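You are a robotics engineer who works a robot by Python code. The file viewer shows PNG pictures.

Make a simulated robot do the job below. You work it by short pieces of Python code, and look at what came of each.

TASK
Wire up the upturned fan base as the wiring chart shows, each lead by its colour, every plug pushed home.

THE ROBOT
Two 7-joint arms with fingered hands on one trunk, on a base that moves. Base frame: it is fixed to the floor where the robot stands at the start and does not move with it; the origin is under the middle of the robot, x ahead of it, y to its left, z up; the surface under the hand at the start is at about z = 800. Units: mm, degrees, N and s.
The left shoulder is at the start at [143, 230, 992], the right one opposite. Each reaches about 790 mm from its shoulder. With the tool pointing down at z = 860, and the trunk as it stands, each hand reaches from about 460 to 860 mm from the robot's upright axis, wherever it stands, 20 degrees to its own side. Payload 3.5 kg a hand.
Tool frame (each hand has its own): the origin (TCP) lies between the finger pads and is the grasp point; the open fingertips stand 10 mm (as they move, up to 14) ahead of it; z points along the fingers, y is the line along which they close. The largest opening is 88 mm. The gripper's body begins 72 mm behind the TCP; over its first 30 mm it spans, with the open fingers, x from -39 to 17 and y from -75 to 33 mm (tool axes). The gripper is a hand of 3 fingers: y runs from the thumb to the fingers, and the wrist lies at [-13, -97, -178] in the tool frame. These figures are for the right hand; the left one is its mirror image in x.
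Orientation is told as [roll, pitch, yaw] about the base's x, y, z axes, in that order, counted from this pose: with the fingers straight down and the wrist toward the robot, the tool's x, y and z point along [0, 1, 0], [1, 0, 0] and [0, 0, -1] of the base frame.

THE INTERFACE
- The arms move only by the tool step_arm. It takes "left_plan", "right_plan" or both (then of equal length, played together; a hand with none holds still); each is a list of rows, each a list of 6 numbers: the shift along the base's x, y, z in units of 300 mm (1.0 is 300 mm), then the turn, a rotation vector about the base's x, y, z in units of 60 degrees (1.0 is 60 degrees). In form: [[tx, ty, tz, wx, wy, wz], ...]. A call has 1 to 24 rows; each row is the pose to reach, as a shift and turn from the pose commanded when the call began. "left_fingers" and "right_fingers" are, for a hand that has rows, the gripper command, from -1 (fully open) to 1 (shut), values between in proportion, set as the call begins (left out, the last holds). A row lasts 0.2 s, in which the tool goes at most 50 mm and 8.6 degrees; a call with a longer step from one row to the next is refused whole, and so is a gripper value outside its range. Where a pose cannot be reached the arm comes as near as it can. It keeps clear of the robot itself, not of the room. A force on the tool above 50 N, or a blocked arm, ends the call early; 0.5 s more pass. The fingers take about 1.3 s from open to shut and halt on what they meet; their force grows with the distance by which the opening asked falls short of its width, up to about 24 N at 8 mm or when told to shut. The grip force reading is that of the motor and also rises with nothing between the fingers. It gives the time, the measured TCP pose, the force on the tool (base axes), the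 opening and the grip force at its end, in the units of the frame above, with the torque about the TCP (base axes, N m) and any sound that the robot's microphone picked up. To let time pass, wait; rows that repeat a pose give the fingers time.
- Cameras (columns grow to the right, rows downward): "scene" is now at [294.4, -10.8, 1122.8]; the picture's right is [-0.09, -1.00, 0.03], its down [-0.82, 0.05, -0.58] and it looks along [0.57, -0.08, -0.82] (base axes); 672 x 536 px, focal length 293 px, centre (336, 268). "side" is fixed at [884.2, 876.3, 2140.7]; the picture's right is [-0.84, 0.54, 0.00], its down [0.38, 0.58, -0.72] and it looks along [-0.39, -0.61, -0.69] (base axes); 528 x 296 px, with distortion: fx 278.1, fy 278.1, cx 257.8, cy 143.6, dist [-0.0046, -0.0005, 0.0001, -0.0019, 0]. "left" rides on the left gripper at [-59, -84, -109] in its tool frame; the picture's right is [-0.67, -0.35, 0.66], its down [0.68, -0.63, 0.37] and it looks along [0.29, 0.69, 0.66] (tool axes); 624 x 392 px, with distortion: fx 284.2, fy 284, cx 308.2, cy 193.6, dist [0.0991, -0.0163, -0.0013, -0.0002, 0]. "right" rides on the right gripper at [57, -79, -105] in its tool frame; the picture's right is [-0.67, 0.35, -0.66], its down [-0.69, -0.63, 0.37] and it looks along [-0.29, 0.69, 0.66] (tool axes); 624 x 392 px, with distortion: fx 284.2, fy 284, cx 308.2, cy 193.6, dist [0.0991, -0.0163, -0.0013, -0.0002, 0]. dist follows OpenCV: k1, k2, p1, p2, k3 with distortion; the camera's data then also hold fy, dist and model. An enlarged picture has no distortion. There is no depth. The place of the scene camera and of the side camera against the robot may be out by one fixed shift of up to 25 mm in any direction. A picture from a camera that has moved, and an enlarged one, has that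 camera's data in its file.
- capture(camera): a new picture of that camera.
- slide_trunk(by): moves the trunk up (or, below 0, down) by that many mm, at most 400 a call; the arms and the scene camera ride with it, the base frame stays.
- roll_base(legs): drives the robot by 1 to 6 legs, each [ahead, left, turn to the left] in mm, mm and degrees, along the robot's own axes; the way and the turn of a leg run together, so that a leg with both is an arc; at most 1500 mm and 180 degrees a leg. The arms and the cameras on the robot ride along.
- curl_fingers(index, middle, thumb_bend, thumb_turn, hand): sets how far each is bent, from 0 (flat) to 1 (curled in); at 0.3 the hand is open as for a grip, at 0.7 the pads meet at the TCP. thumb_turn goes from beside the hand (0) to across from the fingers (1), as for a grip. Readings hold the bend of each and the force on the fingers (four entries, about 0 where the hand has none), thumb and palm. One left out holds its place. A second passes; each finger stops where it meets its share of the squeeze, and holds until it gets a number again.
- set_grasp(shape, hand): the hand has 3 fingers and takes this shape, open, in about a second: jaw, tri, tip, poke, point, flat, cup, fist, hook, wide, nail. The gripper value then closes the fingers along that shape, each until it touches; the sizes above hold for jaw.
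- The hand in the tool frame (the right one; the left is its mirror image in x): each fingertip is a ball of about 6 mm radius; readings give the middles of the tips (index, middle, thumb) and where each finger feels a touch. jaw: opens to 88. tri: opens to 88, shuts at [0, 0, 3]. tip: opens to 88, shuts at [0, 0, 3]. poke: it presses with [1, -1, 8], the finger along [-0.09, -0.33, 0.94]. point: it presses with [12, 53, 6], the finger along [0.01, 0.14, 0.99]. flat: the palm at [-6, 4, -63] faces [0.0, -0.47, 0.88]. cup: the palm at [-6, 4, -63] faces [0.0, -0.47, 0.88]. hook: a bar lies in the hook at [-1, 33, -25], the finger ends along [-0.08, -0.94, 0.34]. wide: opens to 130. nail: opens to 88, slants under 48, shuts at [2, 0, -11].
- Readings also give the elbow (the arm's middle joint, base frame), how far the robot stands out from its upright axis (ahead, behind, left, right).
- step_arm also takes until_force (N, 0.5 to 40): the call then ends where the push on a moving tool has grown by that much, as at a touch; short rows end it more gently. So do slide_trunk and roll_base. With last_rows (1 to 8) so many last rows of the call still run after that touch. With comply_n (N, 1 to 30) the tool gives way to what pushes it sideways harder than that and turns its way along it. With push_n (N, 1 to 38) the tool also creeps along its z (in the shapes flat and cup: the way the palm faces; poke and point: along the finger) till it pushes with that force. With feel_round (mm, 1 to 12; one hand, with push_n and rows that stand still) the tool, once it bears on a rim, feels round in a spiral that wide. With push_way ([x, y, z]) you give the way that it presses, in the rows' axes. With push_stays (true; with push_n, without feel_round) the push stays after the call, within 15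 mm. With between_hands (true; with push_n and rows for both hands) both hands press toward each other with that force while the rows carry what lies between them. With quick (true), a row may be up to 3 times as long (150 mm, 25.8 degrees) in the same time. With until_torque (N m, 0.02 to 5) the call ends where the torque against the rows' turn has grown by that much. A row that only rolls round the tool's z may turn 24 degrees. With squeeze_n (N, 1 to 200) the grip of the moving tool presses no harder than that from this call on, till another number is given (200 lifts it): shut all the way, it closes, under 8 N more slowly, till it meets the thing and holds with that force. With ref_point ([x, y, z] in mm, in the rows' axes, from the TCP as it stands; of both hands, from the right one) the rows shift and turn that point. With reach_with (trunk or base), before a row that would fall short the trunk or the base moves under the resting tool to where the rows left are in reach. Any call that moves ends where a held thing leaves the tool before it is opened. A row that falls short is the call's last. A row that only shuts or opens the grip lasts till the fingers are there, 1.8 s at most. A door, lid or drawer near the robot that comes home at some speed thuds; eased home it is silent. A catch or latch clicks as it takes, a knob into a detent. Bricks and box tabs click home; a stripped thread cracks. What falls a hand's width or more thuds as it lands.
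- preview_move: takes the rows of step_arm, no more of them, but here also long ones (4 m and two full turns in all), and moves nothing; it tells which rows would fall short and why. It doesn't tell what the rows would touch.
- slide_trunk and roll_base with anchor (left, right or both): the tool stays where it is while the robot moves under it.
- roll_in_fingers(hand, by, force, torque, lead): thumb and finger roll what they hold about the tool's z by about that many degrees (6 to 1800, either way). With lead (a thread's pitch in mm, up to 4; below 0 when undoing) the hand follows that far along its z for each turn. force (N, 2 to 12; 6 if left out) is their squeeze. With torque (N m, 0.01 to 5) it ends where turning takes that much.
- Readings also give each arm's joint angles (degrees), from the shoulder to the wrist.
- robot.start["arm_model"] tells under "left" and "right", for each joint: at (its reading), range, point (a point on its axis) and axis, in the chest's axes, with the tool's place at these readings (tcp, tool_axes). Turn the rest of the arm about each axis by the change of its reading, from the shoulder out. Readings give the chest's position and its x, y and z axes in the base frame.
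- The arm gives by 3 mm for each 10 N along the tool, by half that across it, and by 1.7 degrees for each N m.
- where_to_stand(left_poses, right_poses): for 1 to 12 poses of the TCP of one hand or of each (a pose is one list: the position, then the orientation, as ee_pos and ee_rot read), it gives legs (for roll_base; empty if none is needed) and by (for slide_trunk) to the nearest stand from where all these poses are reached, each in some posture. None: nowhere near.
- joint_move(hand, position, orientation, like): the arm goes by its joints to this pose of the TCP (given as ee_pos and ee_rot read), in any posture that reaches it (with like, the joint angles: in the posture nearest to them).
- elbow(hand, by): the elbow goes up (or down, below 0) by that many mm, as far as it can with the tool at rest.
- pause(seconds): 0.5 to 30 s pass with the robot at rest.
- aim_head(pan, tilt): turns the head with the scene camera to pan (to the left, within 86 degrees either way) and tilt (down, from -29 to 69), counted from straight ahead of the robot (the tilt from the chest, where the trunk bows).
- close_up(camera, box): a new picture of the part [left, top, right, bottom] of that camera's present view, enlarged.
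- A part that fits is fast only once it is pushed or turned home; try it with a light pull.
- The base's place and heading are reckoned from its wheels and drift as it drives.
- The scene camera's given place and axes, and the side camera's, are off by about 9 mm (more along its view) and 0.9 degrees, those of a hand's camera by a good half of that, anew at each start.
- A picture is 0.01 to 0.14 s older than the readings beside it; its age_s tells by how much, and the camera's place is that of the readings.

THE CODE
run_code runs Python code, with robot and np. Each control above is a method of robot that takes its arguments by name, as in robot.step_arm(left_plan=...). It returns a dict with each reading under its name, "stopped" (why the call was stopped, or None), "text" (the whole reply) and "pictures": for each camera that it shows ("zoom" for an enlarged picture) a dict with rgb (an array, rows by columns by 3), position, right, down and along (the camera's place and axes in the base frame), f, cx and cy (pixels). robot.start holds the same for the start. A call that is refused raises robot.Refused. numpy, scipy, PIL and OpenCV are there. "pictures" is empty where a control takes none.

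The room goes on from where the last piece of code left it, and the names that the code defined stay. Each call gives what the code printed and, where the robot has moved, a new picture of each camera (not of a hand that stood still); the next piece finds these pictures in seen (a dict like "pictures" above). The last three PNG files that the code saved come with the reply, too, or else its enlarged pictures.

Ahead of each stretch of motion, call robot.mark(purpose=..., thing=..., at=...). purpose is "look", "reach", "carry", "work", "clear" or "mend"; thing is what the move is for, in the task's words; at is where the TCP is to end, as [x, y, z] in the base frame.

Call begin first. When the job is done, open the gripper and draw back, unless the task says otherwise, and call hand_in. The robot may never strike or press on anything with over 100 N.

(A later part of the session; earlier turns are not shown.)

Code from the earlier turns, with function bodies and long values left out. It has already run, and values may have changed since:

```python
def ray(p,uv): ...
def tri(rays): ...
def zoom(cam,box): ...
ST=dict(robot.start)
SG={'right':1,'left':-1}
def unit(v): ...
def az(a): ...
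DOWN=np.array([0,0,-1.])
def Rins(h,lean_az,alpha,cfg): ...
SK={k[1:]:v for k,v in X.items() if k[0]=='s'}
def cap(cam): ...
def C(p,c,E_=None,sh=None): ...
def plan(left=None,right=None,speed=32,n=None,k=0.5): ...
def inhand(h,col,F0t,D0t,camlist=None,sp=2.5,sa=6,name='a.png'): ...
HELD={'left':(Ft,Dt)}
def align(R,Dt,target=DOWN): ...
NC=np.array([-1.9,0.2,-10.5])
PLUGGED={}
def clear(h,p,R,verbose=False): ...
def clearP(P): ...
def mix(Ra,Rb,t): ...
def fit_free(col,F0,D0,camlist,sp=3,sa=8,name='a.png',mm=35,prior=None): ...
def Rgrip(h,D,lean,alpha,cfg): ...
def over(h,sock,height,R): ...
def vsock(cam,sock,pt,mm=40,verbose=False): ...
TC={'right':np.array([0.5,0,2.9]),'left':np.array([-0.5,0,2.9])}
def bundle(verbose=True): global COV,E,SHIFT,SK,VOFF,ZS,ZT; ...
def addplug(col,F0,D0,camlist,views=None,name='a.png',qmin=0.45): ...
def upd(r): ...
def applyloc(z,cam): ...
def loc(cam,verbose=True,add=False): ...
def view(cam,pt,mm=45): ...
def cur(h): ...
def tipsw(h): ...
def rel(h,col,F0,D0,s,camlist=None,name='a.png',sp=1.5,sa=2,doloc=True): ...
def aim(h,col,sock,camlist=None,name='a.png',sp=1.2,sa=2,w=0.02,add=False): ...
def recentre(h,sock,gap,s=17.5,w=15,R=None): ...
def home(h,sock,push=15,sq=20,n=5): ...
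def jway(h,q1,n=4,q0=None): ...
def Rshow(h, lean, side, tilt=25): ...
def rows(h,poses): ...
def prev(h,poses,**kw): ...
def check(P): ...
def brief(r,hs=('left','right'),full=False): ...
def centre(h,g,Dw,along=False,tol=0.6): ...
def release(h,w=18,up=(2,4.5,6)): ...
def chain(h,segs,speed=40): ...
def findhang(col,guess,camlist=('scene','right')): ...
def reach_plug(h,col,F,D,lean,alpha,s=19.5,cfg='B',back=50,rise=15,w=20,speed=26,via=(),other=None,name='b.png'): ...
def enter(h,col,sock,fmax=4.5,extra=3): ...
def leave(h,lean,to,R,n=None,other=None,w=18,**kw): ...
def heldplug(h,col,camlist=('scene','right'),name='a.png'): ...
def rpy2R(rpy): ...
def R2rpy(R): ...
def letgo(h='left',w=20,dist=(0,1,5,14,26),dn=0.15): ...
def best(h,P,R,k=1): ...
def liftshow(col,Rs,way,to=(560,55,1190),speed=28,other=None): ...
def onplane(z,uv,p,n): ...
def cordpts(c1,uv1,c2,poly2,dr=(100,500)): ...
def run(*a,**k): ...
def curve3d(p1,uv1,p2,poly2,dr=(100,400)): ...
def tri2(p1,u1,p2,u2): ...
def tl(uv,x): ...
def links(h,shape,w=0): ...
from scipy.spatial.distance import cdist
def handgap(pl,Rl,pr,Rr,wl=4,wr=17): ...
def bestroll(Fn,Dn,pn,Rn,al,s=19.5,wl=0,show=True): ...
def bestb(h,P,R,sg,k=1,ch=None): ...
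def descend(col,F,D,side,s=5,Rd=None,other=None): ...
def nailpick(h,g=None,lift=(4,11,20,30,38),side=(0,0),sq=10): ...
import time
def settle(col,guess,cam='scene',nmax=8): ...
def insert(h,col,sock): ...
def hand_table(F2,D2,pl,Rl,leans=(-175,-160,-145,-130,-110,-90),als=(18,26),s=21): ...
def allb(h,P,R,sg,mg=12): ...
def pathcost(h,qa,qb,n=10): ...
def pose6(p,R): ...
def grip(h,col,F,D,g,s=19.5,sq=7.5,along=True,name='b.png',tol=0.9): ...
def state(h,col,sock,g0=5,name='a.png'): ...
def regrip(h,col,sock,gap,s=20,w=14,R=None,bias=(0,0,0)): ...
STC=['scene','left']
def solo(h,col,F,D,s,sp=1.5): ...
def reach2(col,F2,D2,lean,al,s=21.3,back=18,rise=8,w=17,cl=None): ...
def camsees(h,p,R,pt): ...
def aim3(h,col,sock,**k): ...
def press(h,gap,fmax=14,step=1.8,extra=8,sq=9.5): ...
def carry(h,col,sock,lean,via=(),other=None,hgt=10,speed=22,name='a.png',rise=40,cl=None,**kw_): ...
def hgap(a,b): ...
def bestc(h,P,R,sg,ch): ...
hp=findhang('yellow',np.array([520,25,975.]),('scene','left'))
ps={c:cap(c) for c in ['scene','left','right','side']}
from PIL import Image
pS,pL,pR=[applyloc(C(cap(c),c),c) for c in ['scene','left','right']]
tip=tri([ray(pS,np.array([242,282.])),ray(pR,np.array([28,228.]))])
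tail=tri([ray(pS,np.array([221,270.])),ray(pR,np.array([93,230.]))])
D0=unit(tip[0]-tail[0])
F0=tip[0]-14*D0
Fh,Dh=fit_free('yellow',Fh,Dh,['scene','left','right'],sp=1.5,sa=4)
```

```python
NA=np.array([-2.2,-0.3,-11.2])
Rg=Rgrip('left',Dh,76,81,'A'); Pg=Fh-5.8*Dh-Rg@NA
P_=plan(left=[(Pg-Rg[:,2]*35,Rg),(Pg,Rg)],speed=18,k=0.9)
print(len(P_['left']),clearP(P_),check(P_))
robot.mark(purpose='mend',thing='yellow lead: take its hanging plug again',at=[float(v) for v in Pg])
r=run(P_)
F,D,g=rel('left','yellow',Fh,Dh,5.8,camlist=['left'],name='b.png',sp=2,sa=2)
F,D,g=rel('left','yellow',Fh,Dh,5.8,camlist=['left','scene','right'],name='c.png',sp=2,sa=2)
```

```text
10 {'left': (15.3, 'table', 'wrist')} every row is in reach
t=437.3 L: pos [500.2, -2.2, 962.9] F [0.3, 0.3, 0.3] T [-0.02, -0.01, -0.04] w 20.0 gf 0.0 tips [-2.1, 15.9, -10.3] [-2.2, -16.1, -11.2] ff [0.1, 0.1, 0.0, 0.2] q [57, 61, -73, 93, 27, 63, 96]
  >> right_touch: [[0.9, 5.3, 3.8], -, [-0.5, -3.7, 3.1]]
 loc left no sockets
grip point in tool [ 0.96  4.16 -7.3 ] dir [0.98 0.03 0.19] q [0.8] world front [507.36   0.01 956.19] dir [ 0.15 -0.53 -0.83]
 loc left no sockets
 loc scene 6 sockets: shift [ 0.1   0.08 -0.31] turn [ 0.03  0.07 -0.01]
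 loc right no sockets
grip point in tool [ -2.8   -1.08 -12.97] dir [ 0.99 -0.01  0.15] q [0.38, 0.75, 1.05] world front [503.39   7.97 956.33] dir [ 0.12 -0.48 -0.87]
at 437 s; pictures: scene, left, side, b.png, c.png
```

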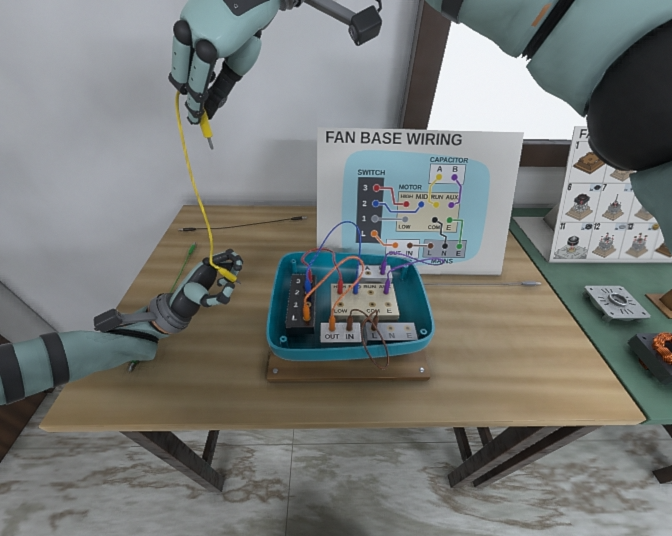

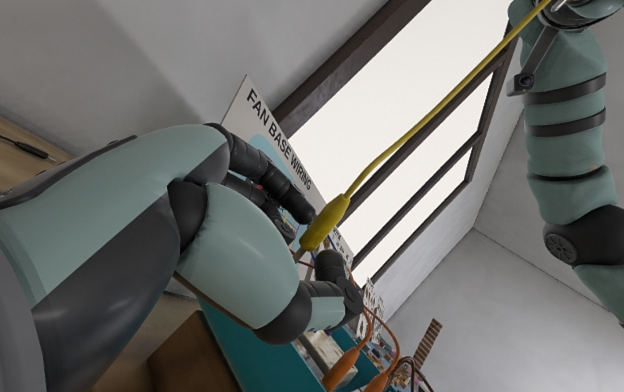

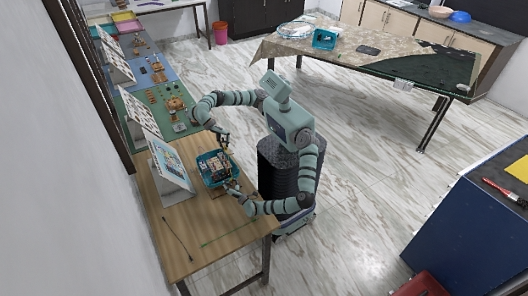

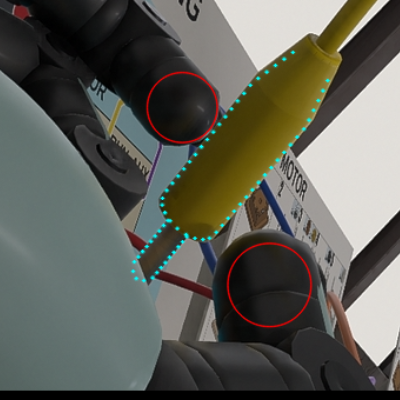

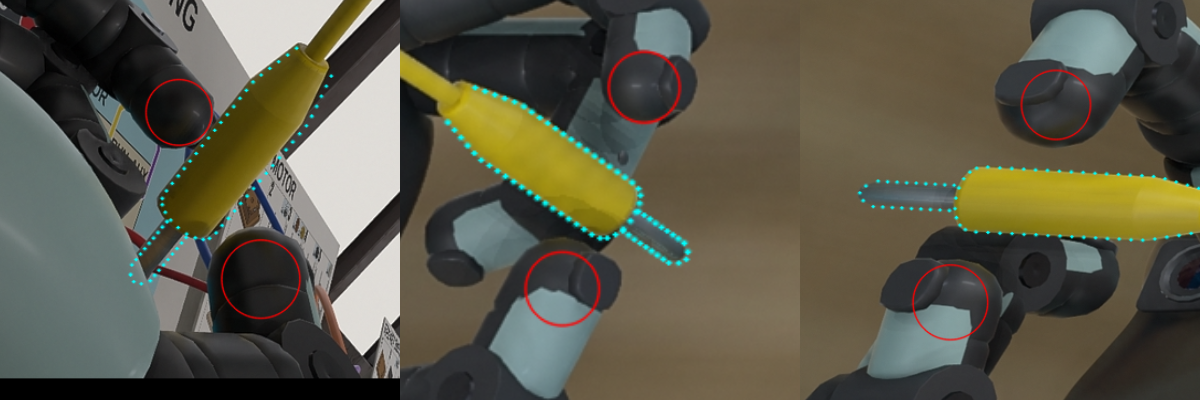

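```python
p0,Ra=cur('left'); d=Ra@np.array([-0.3,-0.5,-1.3])
r=run({'left':[(p0+d,Ra)]*3},lf=1,squeeze_n=7.5)
p,R=cur('left')
HELD['left']=inhand('left','yellow',R.T@(Fh-p),R.T@Dh,camlist=['left','scene','right'],name='b.png')
print(ST['left_touch'])
```

```text
t=438.3 L: pos [500.4, -1.2, 963.9] F [-0.6, 0.1, 0.0] T [-0.01, -0.01, 0.03] w 5.1 gf 7.3 tips [-2.8, 6.8, -10.3] [-1.0, -12.6, -10.8] ff [0.7, 0.1, 0.7, 0.0] q [57, 61, -73, 93, 27, 63, 96]
  >> left_mean force: [0.16, 0.05, -0.05] | left_touch: [[-1.5, 2.2, -11.3], -, [-1.2, -5.9, -11.6]] | right_touch: [[1.2, 5.1, 4.1], -, [0.4, -4.1, 2.9]]
in hand: front [  3.96  -1.62 -10.98] dir [0.99 0.02 0.13] alpha 82.6 q [0.1, 0.64, 0.82] | world tip [505.25   0.99 944.51] dir [ 0.16 -0.48 -0.86]
[[-1.5, 2.2, -11.3], None, [-1.2, -5.9, -11.6]]
at 438 s; pictures: scene, left, side, b.png
```

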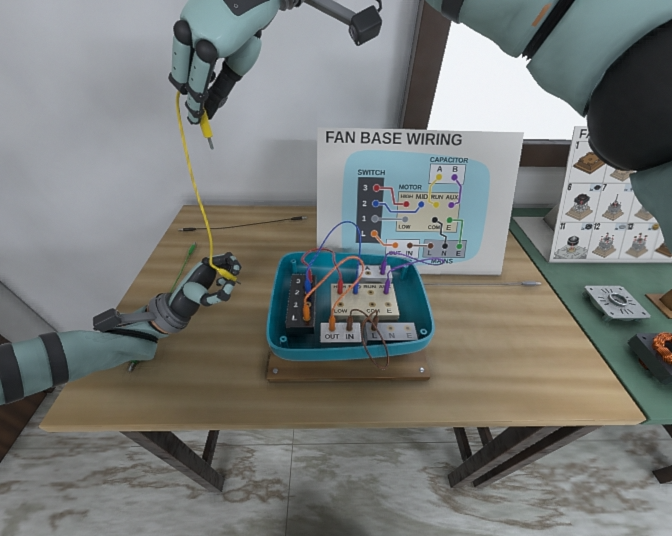

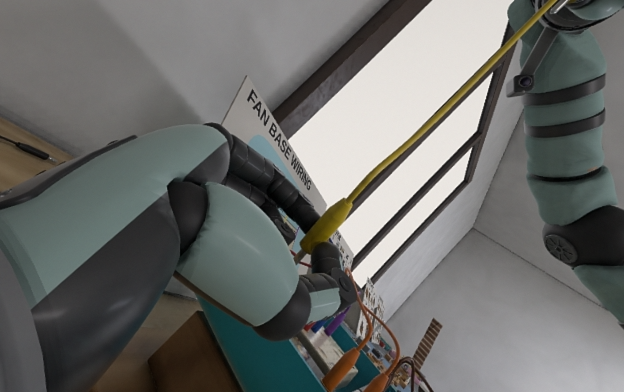

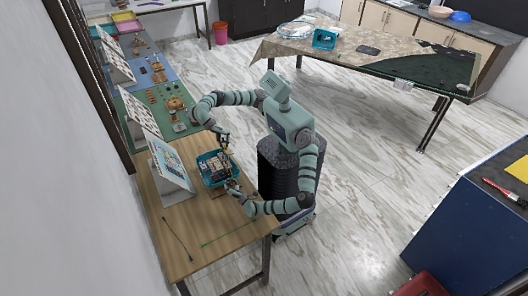

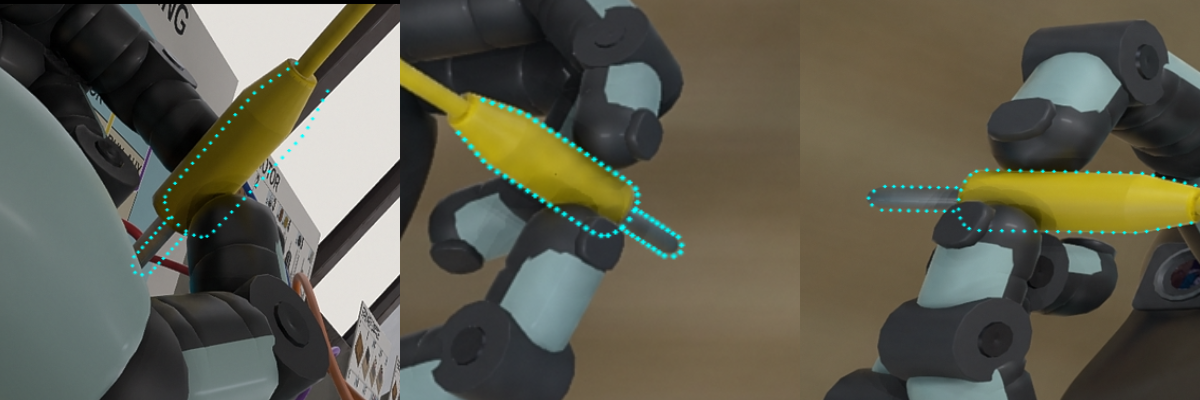

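```python
HELD['left']=(np.array([3.9,-1.9,-11.3]),unit([0.99,0.0,0.14]))
Ft,Dt=HELD['left']
for pos in ([525,-100,1030],):
  pos=np.array(pos,float)
  for lean,tilt in ((70,0),(75,10),(82,0),(82,10),(90,0),(90,15)):
    D2=DOWN*np.cos(np.radians(tilt))+az(lean)*np.sin(np.radians(tilt)); Rl=Rgrip('left',D2,lean,82,'A')
    print(pos,lean,tilt,bestb('left',pos,Rl,1,k=2),clear('left',pos,Rl))
    hand_table(pos+Rl@Ft,Rl@Dt,pos,Rl,leans=(170,-175,-160,-140,-120),als=(20,))
```

```text
[ 525. -100. 1030.] 70 0 [([90, 63, -89, 101, 32, 24, 129], 43), ([106, 61, -110, 101, 54, 35, 108], 37)] (90.1, 'plugs', 'finger')
20 [(170, 7.8, 27), (-175, 6.4, 47), (-160, 5.2, 56), (-140, 2.6, 64), (-120, 0.9, 59)]
[ 525. -100. 1030.] 75 10 [([66, 59, -52, 107, -83, 23, -132], 37), ([98, 66, -95, 107, 44, 10, 123], 37)] (98.9, 'plugs', 'finger')
20 [(170, 8.3, 26), (-175, 6.9, 42), (-160, 5.6, 49), (-140, 3.3, 60), (-120, 1.2, 65)]
[ 525. -100. 1030.] 82 0 [([62, 60, -55, 111, -109, 8, -95], 33), ([78, 65, -75, 111, 109, 7, 56], 33)] (91.9, 'plugs', 'finger')
20 [(170, 8.7, 26), (-175, 7.5, 46), (-160, 6.2, 55), (-140, 4.3, 63), (-120, 1.8, 59)]
[ 525. -100. 1030.] 82 10 [([67, 62, -56, 113, -116, 19, -94], 31), ([102, 67, -100, 113, 119, 12, 51], 31)] (99.9, 'plugs', 'finger')
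20 [(170, 8.7, 27), (-175, 7.5, 43), (-160, 6.2, 50), (-140, 4.3, 61), (-120, 1.8, 65)]
[ 525. -100. 1030.] 90 0 [([102, 66, -104, 117, 124, 32, 41], 27), ([37, 33, -20, 117, -137, 46, -113], 27)] (93.3, 'plugs', 'finger')
20 [(170, 8.1, 26), (-175, 8.3, 46), (-160, 6.9, 54), (-140, 5.2, 64), (-120, 2.6, 59)]
[ 525. -100. 1030.] 90 15 [([59, 56, -44, 119, -143, 41, -86], 21), ([50, 46, -30, 119, -143, 52, -103], 21)] (104.9, 'plugs', 'finger')
20 [(170, 8.1, 28), (-175, 8.3, 42), (-160, 6.9, 49), (-140, 5.2, 60), (-120, 2.7, 67)]
at 438 s; pictures: none, as the robot has not moved
```

```python
posL=np.array([522,-98,1032.]); lean,tilt=71,-4
D2=DOWN*np.cos(np.radians(tilt))+az(lean)*np.sin(np.radians(tilt)); Rl=Rgrip('left',D2,lean,82,'A')
print(bestb('left',posL,Rl,1,k=3)); hand_table(posL+Rl@Ft,Rl@Dt,posL,Rl,leans=(170,-175,-160,-140,-120),als=(20,26))
def carryplan(h,sock,lean,via=(),other=None,hgt=10,speed=22,rise=40):
    Ft,Dt=HELD[h]; alpha=abs(np.degrees(np.arctan2(Dt[0],Dt[2]))); cfg='B' if Dt[0]*SG[h]>0 else 'A'
    Ri=align(Rins(h,lean,alpha,cfg),Dt); Ph=over(h,sock,hgt,Ri); R=cur(h)[1]
    kw={h:[(np.array(v,float),mix(R,Ri,(i+1)/len(via))) for i,v in enumerate(via)]+[(Ph+[0,0,rise],Ri),(Ph,Ri)]}; kw.update(other or {})
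    P=plan(**kw,speed=speed,k=0.8)
    if len(P)==2:
        for a,b in zip(P['left'],P['right']):
            tl=a[0]+a[1]@(HELD['left'][0]-30*HELD['left'][1]); tr=b[0]+b[1]@(HELD['right'][0]-30*HELD['right'][1])
            print(np.round(a[0]),np.round(b[0]),'gap %.0f span %.0f'%(hgap(a,b),np.linalg.norm(tl-tr)))
    print(clearP(P),check(P)); return P
pl0,Rl0=cur('left')
oth={'left':[(np.array([503,-8,985.]),mix(Rl0,Rl,0.3)),(np.array([510,-40,1022.]),mix(Rl0,Rl,0.75)),(posL,Rl)]}
viaR=[(528,-105,1130),(552,-195,1052)]
P_=carryplan('right','A',-120,via=viaR,other=oth,rise=60)
```

```text
[([88, 64, -89, 102, 41, 26, 120], 42), ([104, 62, -111, 102, 59, 38, 103], 36), ([44, 37, -22, 102, -89, 47, -151], 21)]
20 [(170, 7.9, 29), (-175, 6.5, 45), (-160, 5.2, 58), (-140, 2.8, 62), (-120, 1.0, 55)]
26 [(170, 7.9, 26), (-175, 6.5, 42), (-160, 5.3, 52), (-140, 2.8, 64), (-120, 1.0, 60)]
[501.  -2. 966.] [ 507.  -16. 1179.] gap 195 span 207
[501.  -3. 969.] [ 510.  -27. 1173.] gap 187 span 199
[502.  -4. 973.] [ 514.  -42. 1165.] gap 176 span 190
[502.  -6. 978.] [ 518.  -61. 1154.] gap 165 span 182
[503.  -9. 985.] [ 523.  -82. 1142.] gap 155 span 174
[504. -14. 992.] [ 528. -104. 1128.] gap 144 span 166
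[ 506.  -21. 1000.] [ 534. -127. 1111.] gap 134 span 160
[ 507.  -28. 1008.] [ 540. -149. 1092.] gap 128 span 157
[ 509.  -37. 1016.] [ 546. -171. 1073.] gap 128 span 159
[ 512.  -48. 1022.] [ 551. -191. 1054.] gap 129 span 163
[ 514.  -60. 1026.] [ 555. -201. 1029.] gap 125 span 161
[ 517.  -71. 1027.] [ 558. -207. 1005.] gap 121 span 160
[ 519.  -81. 1029.] [ 559. -208.  983.] gap 115 span 159
[ 520.  -89. 1030.] [ 559. -208.  966.] gap 113 span 160
[ 521.  -95. 1031.] [ 559. -208.  953.] gap 112 span 163
[ 522.  -98. 1032.] [ 559. -208.  946.] gap 112 span 165
{'left': (24.8, 'table', 'wrist'), 'right': (35.2, 'plugs', 'thumb')} every row is in reach
at 438 s; pictures: scene, side
```

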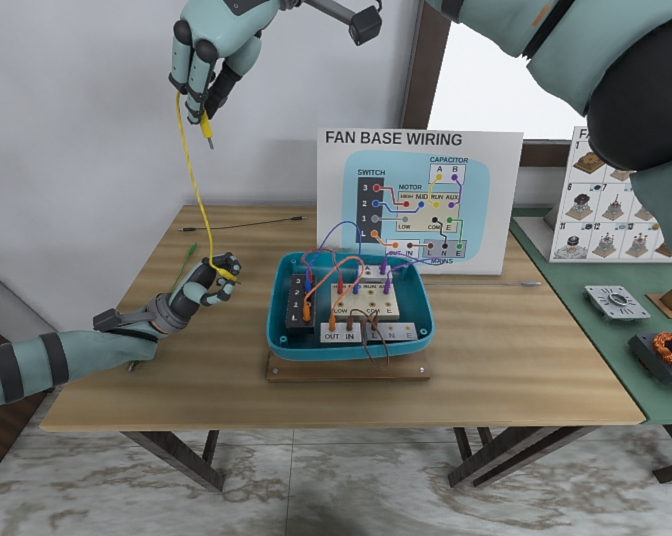

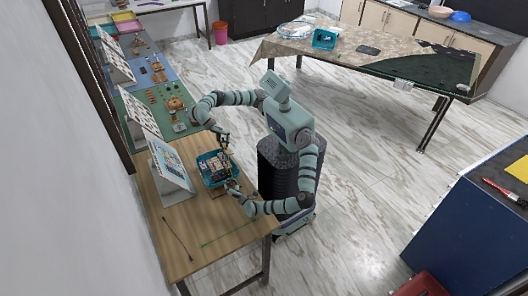

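```python
T,D=carry('right','yellow','A',-120,via=viaR,other=oth,rise=60,cl=['right','scene','left'])
```

```text
hand gap 112.2942009516285
t=442.6 L: pos [524.5, -97.8, 1030.9] F [0.1, -0.3, 0.1] T [0.01, 0.0, 0.0] w 3.0 gf 7.7 tips [-3.9, 5.5, -10.9] [-1.3, -10.5, -12.0] ff [5.0, 0.0, 4.9, 0.0] q [86, 65, -84, 105, 38, 21, 124]
 R: pos [559.5, -208.7, 946.5] F [-0.1, 0.3, -0.2] T [0.01, 0.01, 0.0] w 0.0 gf 3.8 tips [1.6, 8.6, 5.3] [0.3, -7.7, 2.6] ff [4.8, 0.0, 5.1, 0.0] q [88, 50, -70, 67, -68, 98, 21]
  >> left_touch: [[-2.8, 2.4, -12.1], -, [-2.6, -4.6, -13.5]] | right_touch: [[1.2, 5.1, 3.1], -, [1.4, -4.3, 2.9]]
 loc right 3 sockets: shift [0.05 0.22 0.13] turn [ 0.    0.01 -0.  ]
 loc scene 6 sockets: shift [ 0.1   0.08 -0.32] turn [ 0.03  0.07 -0.02]
 loc left 2 sockets: shift [-1.19  0.   -0.1 ] turn [ 0.01  0.03 -0.04]
tip - socket [-0.57 -0.06 10.6 ] dir [-0.    0.01 -1.  ] tilt 0.7 q [0.68, 0.3, 0.03] in hand [11.34 -0.99 18.63] [ 0.53 -0.11  0.84]
at 443 s; pictures: scene, right, left, side, a.png
```

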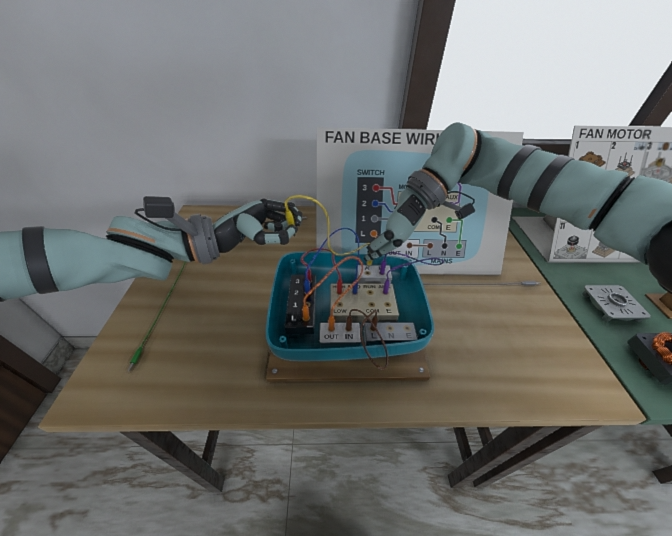

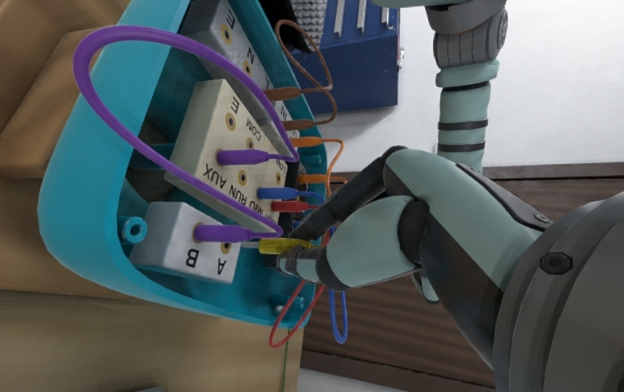

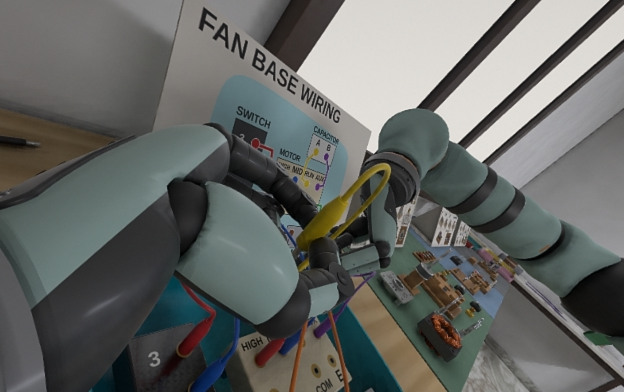

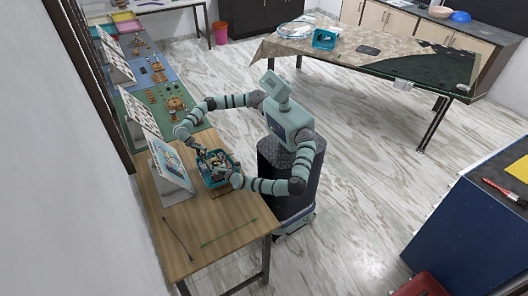

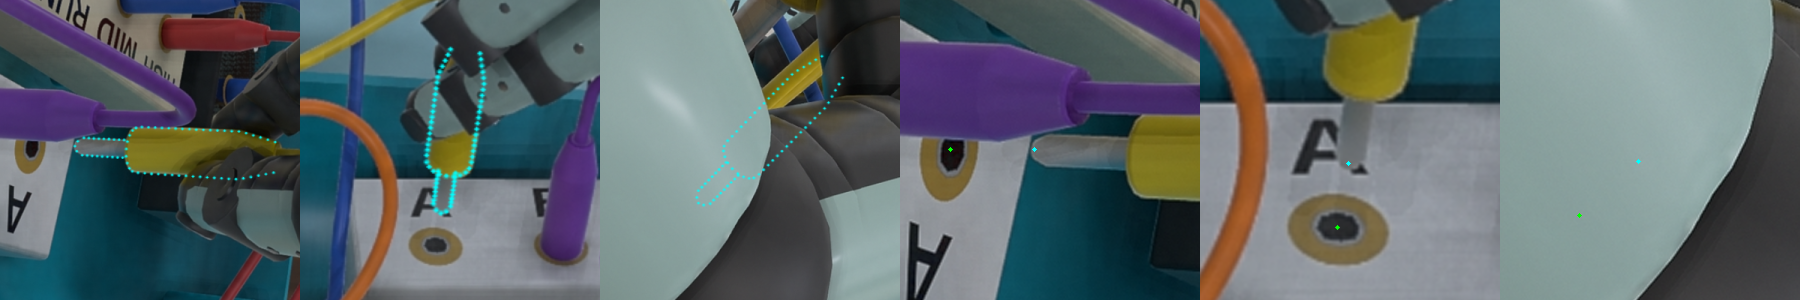

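```python
STC=['scene']
T,D=aim('right','yellow','A',camlist=['right','scene'],name='b.png')
r=enter('right','yellow','A'); Fs,Ds,g,s_=state('right','yellow','A')
```

```text
loc right 3 sockets: shift [0.05 0.21 0.13] turn [ 0.    0.01 -0.01]
 loc scene 6 sockets: shift [ 0.1   0.08 -0.32] turn [ 0.03  0.07 -0.02]
tip - socket [-0.56 -0.02 10.59] dir [-0.    0.02 -1.  ] tilt 1.0 q [0.68, 0.3] in hand [11.35 -1.01 18.64] [ 0.53 -0.1   0.84]
t=445.5 R: pos [559.3, -207.2, 927.7] F [0.6, 1.0, 1.3] T [0.0, -0.01, 0.01] w 0.0 gf 7.3 tips [1.0, 7.8, 4.0] [-0.4, -8.7, 3.2] ff [8.8, 0.1, 9.5, 0.0] q [87, 49, -71, 66, -69, 98, 20]
  >> left_touch: [[-3.8, 2.6, -13.2], -, [-2.3, -5.1, -13.4]] | right_touch: [[1.2, 4.3, 2.8], -, [1.4, -4.4, 2.8]] | stopped in row 12 (right hand): the force on the tool changed by as much as was asked; the commanded pose now 
A gap 6.2 side [-0.15 -0.06] tilt 2.5 | axis in pinch [ 2.68 -0.23] s 17.2 [0.32, 0.22]
at 445 s; pictures: scene, right, side, b.png, a.png
```

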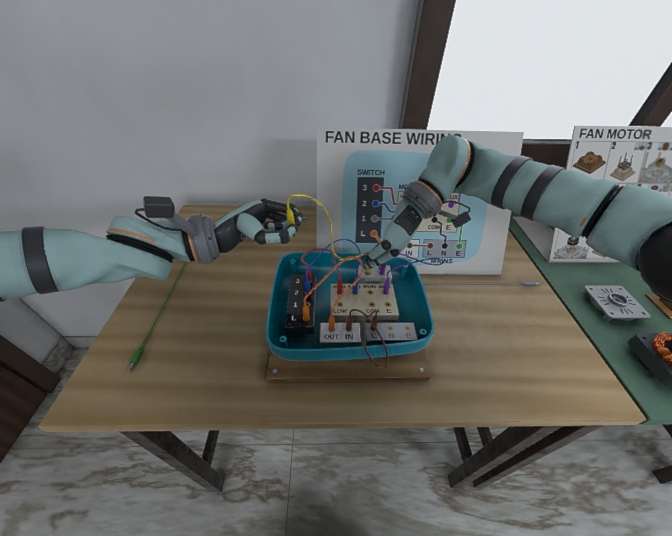

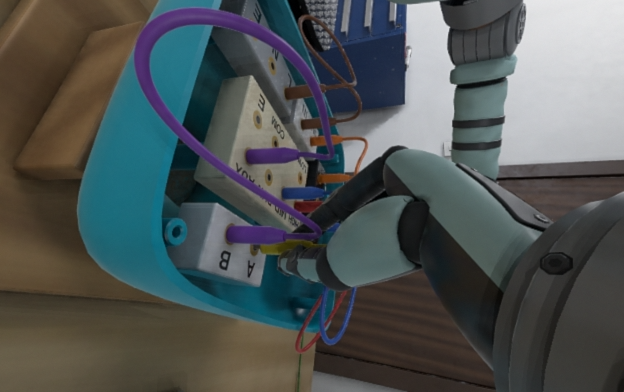

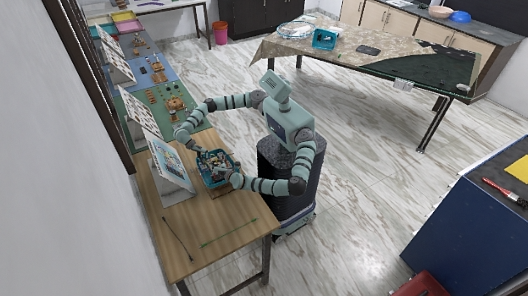

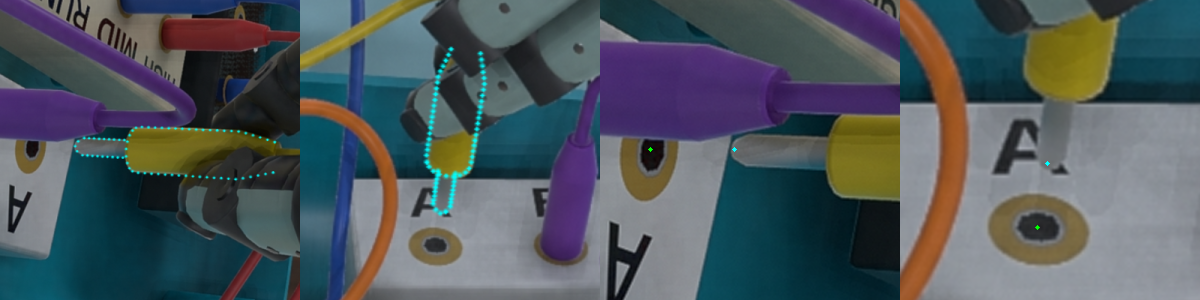

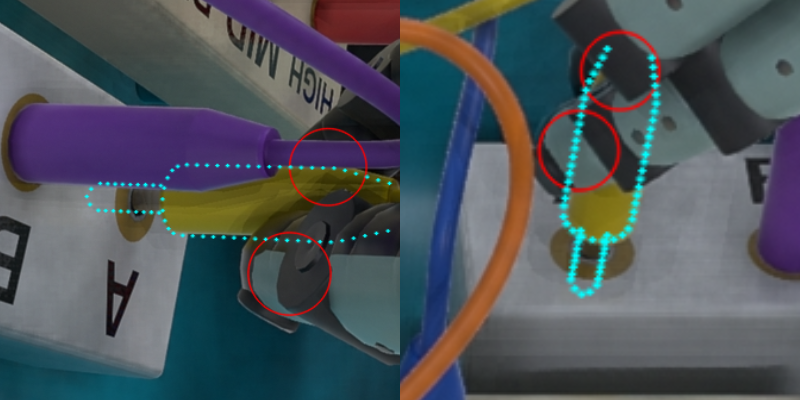

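```python
robot.mark(purpose='work',thing='yellow lead into A',at=[float(v) for v in SK['A']+[0,0,20]])
Fs,Ds,g,s_=regrip('right','yellow','A',6.0,s=19.5,w=13)
```

```text
A gap 6.2 side [-0.01 -0.15] tilt 0.5 | axis in pinch [0.35 0.42] s 17.2 [0.33, 0.18]
at 448 s; pictures: scene, right, side, a.png
```

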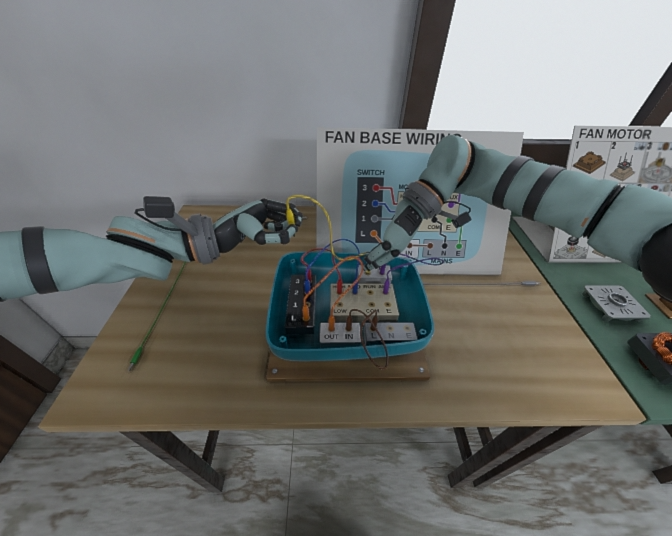

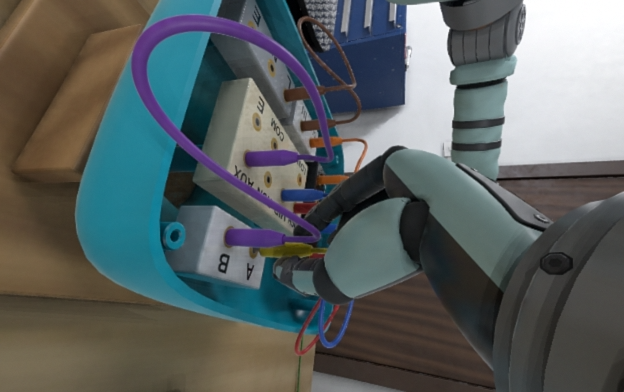

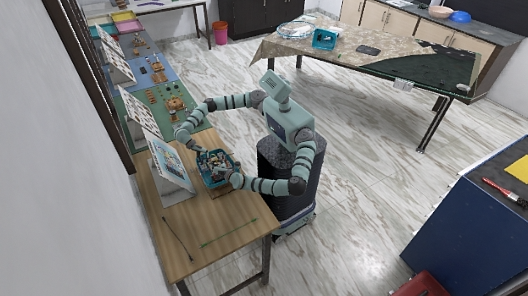

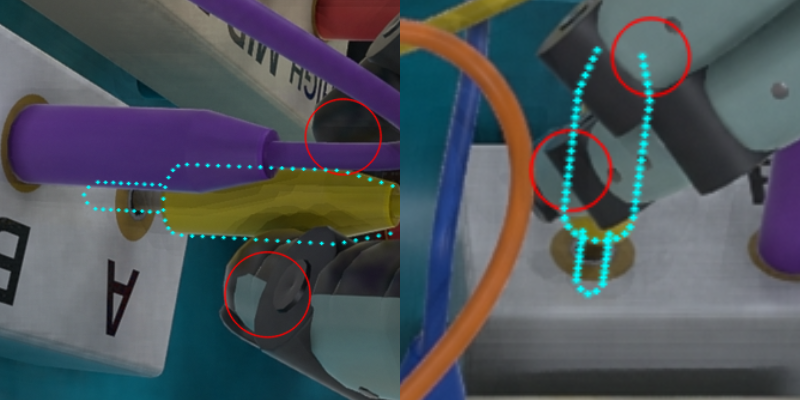

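```python
p0,Ra=cur('right'); print(clear('right',p0+[0,0,-8],Ra))
r=run({'right':[(p0+[0,0,1.0],Ra)]},rf=1,squeeze_n=9.5)
tx=[ST['right_touch'][i] for i in (0,2)]; print(tx)
if all(t is not None and abs(t[0]-0.3)<1.0 for t in tx):
    r=press('right',6.2,sq=None); Fs,Ds,g,s_=state('right','yellow','A',1)
    if (Fs-SK['A'])[2]<0.8 and 'snap' in r['text']: PLUGGED['A']='yellow'; print('OK')
```

```text
(18.3, 'plugs', 'thumb')
t=448.3 R: pos [558.7, -208.8, 927.2] F [0.1, -0.5, -0.5] T [-0.02, -0.02, -0.01] w 6.2 gf 2.2 tips [1.0, 8.5, 3.7] [-0.4, -10.3, 2.4] ff [0.9, 0.0, 1.3, 0.0] q [87, 49, -71, 67, -68, 97, 21]
  >> left_touch: [[-3.1, 2.5, -12.7], -, [-1.7, -5.0, -13.3]] | right_touch: [[-0.3, 4.2, 3.5], -, [1.3, -5.2, 2.9]]
[[-0.3, 4.2, 3.5], [1.3, -5.2, 2.9]]
at 448 s; pictures: scene, right, side
```

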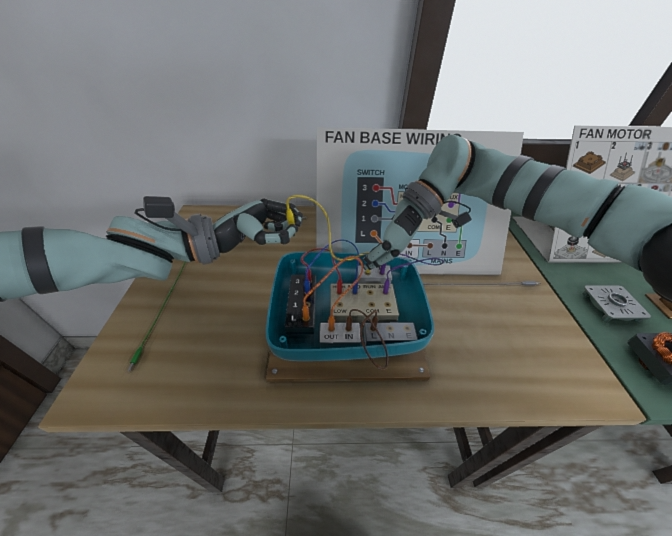

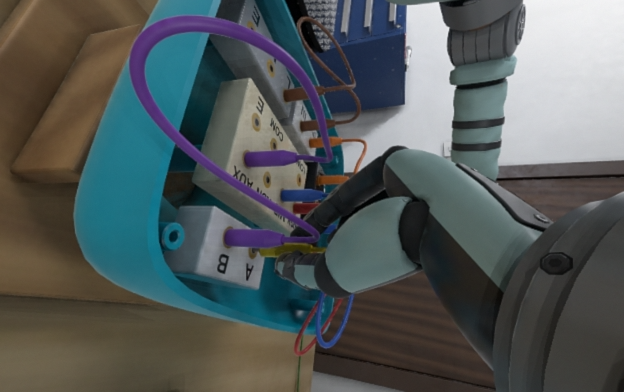

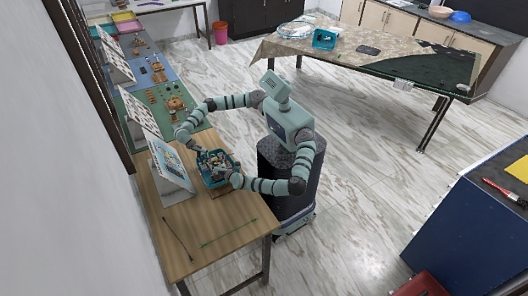

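```python
time.sleep(0.6)
r=press('right',6.2); Fs,Ds,g,s_=state('right','yellow','A',1)
if (Fs-SK['A'])[2]<0.8 and 'snap' in r['text']: PLUGGED['A']='yellow'; print('OK')
```

```text
t=450.3 R: pos [559.0, -208.0, 919.3] F [0.3, -0.7, 8.3] T [0.0, -0.03, -0.02] w 6.2 gf 9.6 tips [1.2, 7.8, 2.4] [-2.4, -7.1, 1.8] ff [8.6, 0.0, 9.8, 0.0] q [86, 49, -71, 66, -69, 97, 20]
  >> left_touch: [[-2.5, 1.9, -12.7], -, [-2.1, -5.0, -12.6]] | right_touch: [[-0.7, 3.9, 2.1], -, [-0.5, -3.9, 1.7]] | heard: snap
A gap 0.3 side [-0.58 -0.1 ] tilt 1.7 | axis in pinch [1.84 0.68] s 16.0 [0.24, 0.19]
OK
at 450 s; pictures: scene, right, side, a.png
```

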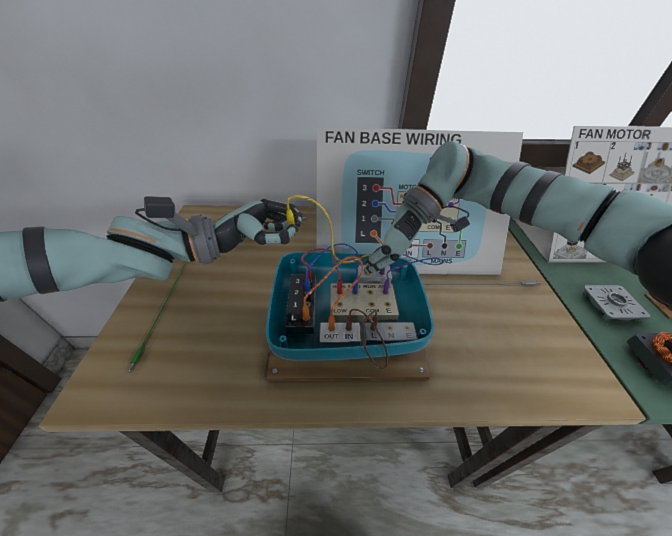

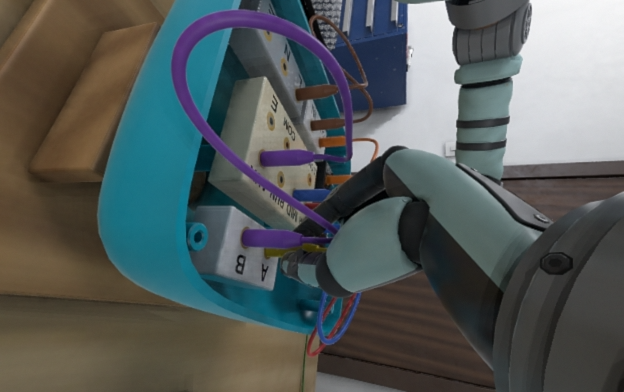

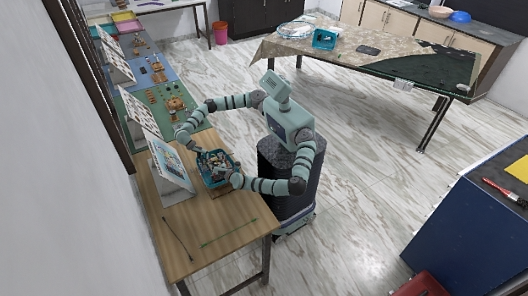

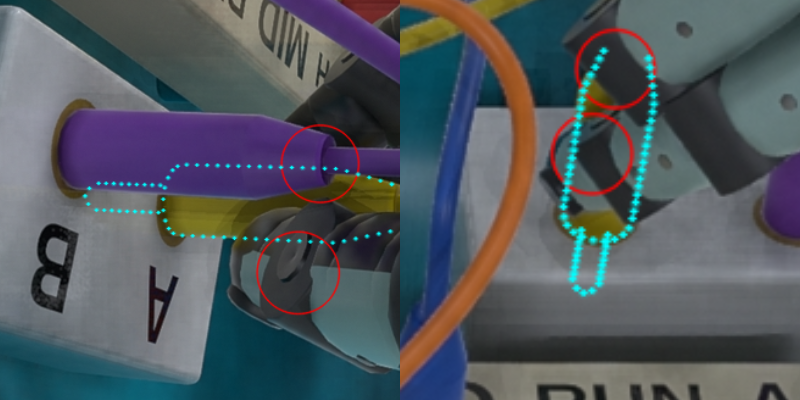

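```python
F2,D2=heldplug('left','yellow',('scene','left'),name='a.png')
pl,Rl=cur('left'); hand_table(F2,D2,pl,Rl,leans=(170,-175,-165,-155,-140),als=(20,28))
z1=zoom('scene',[260,170,420,298]); z2=cap('left')
Image.fromarray(z1['rgb']).save('b.png'); Image.fromarray(zoom('left',[260,130,480,300])['rgb']).save('c.png')
```

```text
yellow front [ 525.41  -84.21 1028.14] dir [-0.03 -0.1  -0.99] tilt 5.8 [0.49, 0.56]
in left [  3.69  -1.06 -13.75] [0.98 0.   0.17]
20 [(170, 6.8, 30), (-175, 5.6, 45), (-165, 5.0, 57), (-155, 4.3, 62), (-140, 3.2, 61)]
28 [(170, 6.8, 27), (-175, 5.6, 40), (-165, 5.0, 50), (-155, 4.3, 54), (-140, 3.2, 63)]
at 450 s; pictures: a.png, b.png, c.png
```

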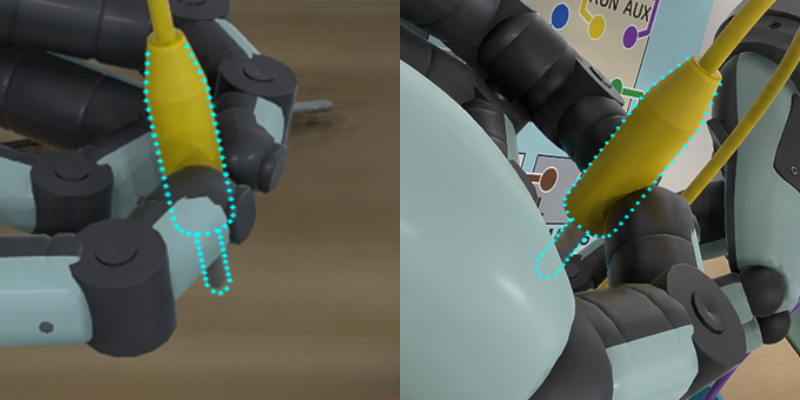

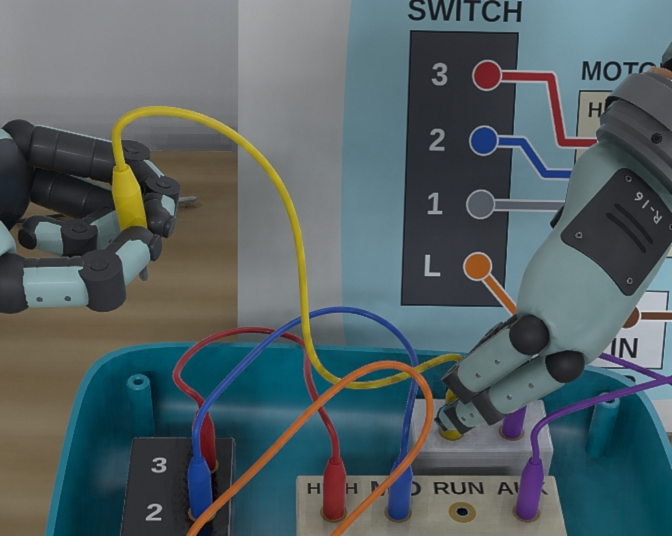

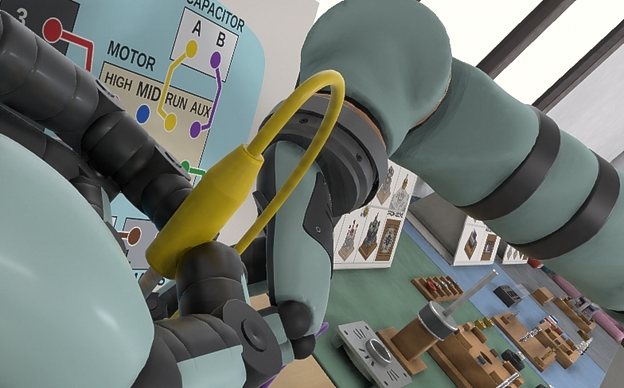

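```python
z1=applyloc(C(zoom('scene',[260,170,420,298]),'scene'),'scene'); z2=applyloc(C(zoom('left',[260,130,480,300]),'left'),'left')
cp=curve3d(z1,[(120,150),(120,125),(160,110),(230,130),(285,195),(302,270),(306,320)],z2,[(255,152),(290,100),(312,82),(328,77),(338,90),(334,112),(325,135),(280,200),(240,250),(200,300)],dr=(330,480))
print(cp); Image.fromarray(z2['rgb']).save('a.png')
Rg=Rgrip('right',D2,-168,24,'B'); Pg=F2-21.3*D2-Rg@TC['right']; p0,Ra=cur('right')
Wr=[(p0+[-6,-10,45],Ra),(np.array([515,-190,1030.]),mix(Ra,Rg,0.45)),(np.array([487,-130,1068.]),mix(Ra,Rg,0.9)),(Pg+az(-168)*30-D2*12,Rg)]
P_=plan(right=Wr,speed=22,k=0.8)
Lk,rk=links('right','tip',18)
for w in P_['right']: print(np.round(w[0]),'hand %.0f'%handgap(pl,Rl,*w,6,18),'cord %.0f'%(cdist(w[0]+Lk@w[1].T,cp[:,:3])-rk[:,None]).min(),clear('right',*w))
print(check(P_))
```

```text
[[ 519.22  -82.26 1070.06    0.32]
 [ 527.41  -82.33 1073.78    0.17]
 [ 531.58  -94.69 1076.17    6.17]
 [ 532.97 -116.08 1067.61    0.25]
 [ 534.14 -133.57 1041.65    0.77]
 [ 533.07 -139.46 1010.85    0.54]
 [ 528.42 -140.75  991.88   26.99]]
[ 558. -210.  928.] hand 120 cord 66 (23.3, 'plugs', 'thumb')
[ 556. -213.  942.] hand 118 cord 64 (33.4, 'plugs', 'thumb')
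[ 553. -216.  961.] hand 113 cord 63 (49.3, 'plugs', 'thumb')
[ 545. -212.  979.] hand 103 cord 54 (63.5, 'plugs', 'thumb')
[ 536. -205.  995.] hand 93 cord 47 (78.3, 'plugs', 'thumb')
[ 526. -198. 1012.] hand 84 cord 43 (97.1, 'plugs', 'thumb')
[ 516. -187. 1027.] hand 74 cord 40 (112.6, 'plugs', 'thumb')
[ 508. -174. 1040.] hand 63 cord 37 (126.6, 'plugs', 'thumb')
[ 500. -158. 1050.] hand 52 cord 35 (140.4, 'plugs', 'thumb')
[ 493. -144. 1059.] hand 44 cord 39 (150.6, 'plugs', 'thumb')
[ 489. -128. 1066.] hand 36 cord 40 (159.9, 'plugs', 'thumb')
[ 491. -108. 1066.] hand 21 cord 28 (160.1, 'plugs', 'thumb')
[ 494.  -94. 1065.] hand 14 cord 23 (159.7, 'plugs', 'thumb')
[ 496.  -86. 1064.] hand 12 cord 22 (158.7, 'plugs', 'thumb')
every row is in reach
at 450 s; pictures: scene, side, a.png
```

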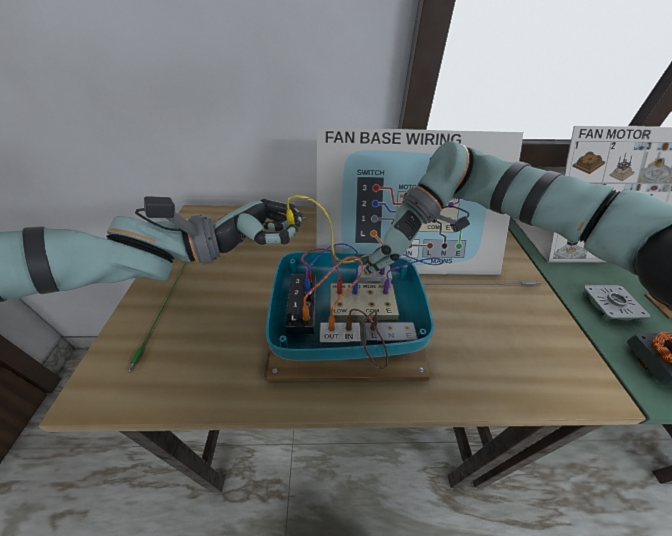

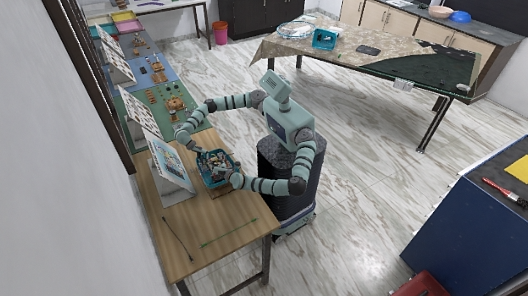

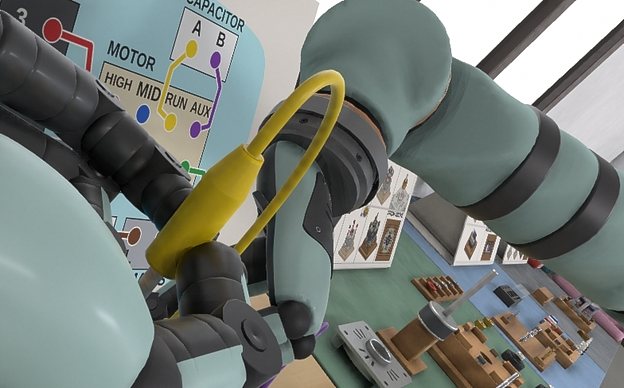

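```python
robot.mark(purpose='clear',thing='yellow lead in A',at=[559.,-208.,926.])
release('right',17); HELD.pop('right',None)
robot.mark(purpose='reach',thing='yellow lead',at=[float(v) for v in Pg])
r=run(plan(right=Wr,speed=22,k=0.8))
F2,D2=heldplug('left','yellow',('scene','right','left'),name='a.png')
pl,Rl=cur('left'); hand_table(F2,D2,pl,Rl,leans=(170,-175,-165,-155,-140),als=(24,))
```

```text
t=454.7 R: pos [495.0, -85.7, 1064.6] F [0.1, 0.3, 0.2] T [0.0, 0.01, 0.02] w 18.6 gf 0.1 tips [0.2, 14.9, 3.0] [0.1, -15.1, 1.4] ff [0.0, 0.0, 0.0, 0.1] q [113, 50, -75, 100, -90, 65, 127]
  >> left_touch: [[-3.2, 2.0, -12.9], -, [-2.2, -4.2, -12.7]]
yellow front [ 526.36  -84.4  1027.68] dir [ 0.06 -0.14 -0.99] tilt 8.8 [0.39, 0.23, 0.52]
in left [  4.42  -0.25 -13.44] [0.98 0.1  0.19]
24 [(170, 6.8, 26), (-175, 5.6, 39), (-165, 5.0, 50), (-155, 4.0, 55), (-140, 2.3, 63)]
at 455 s; pictures: scene, right, side, a.png
```

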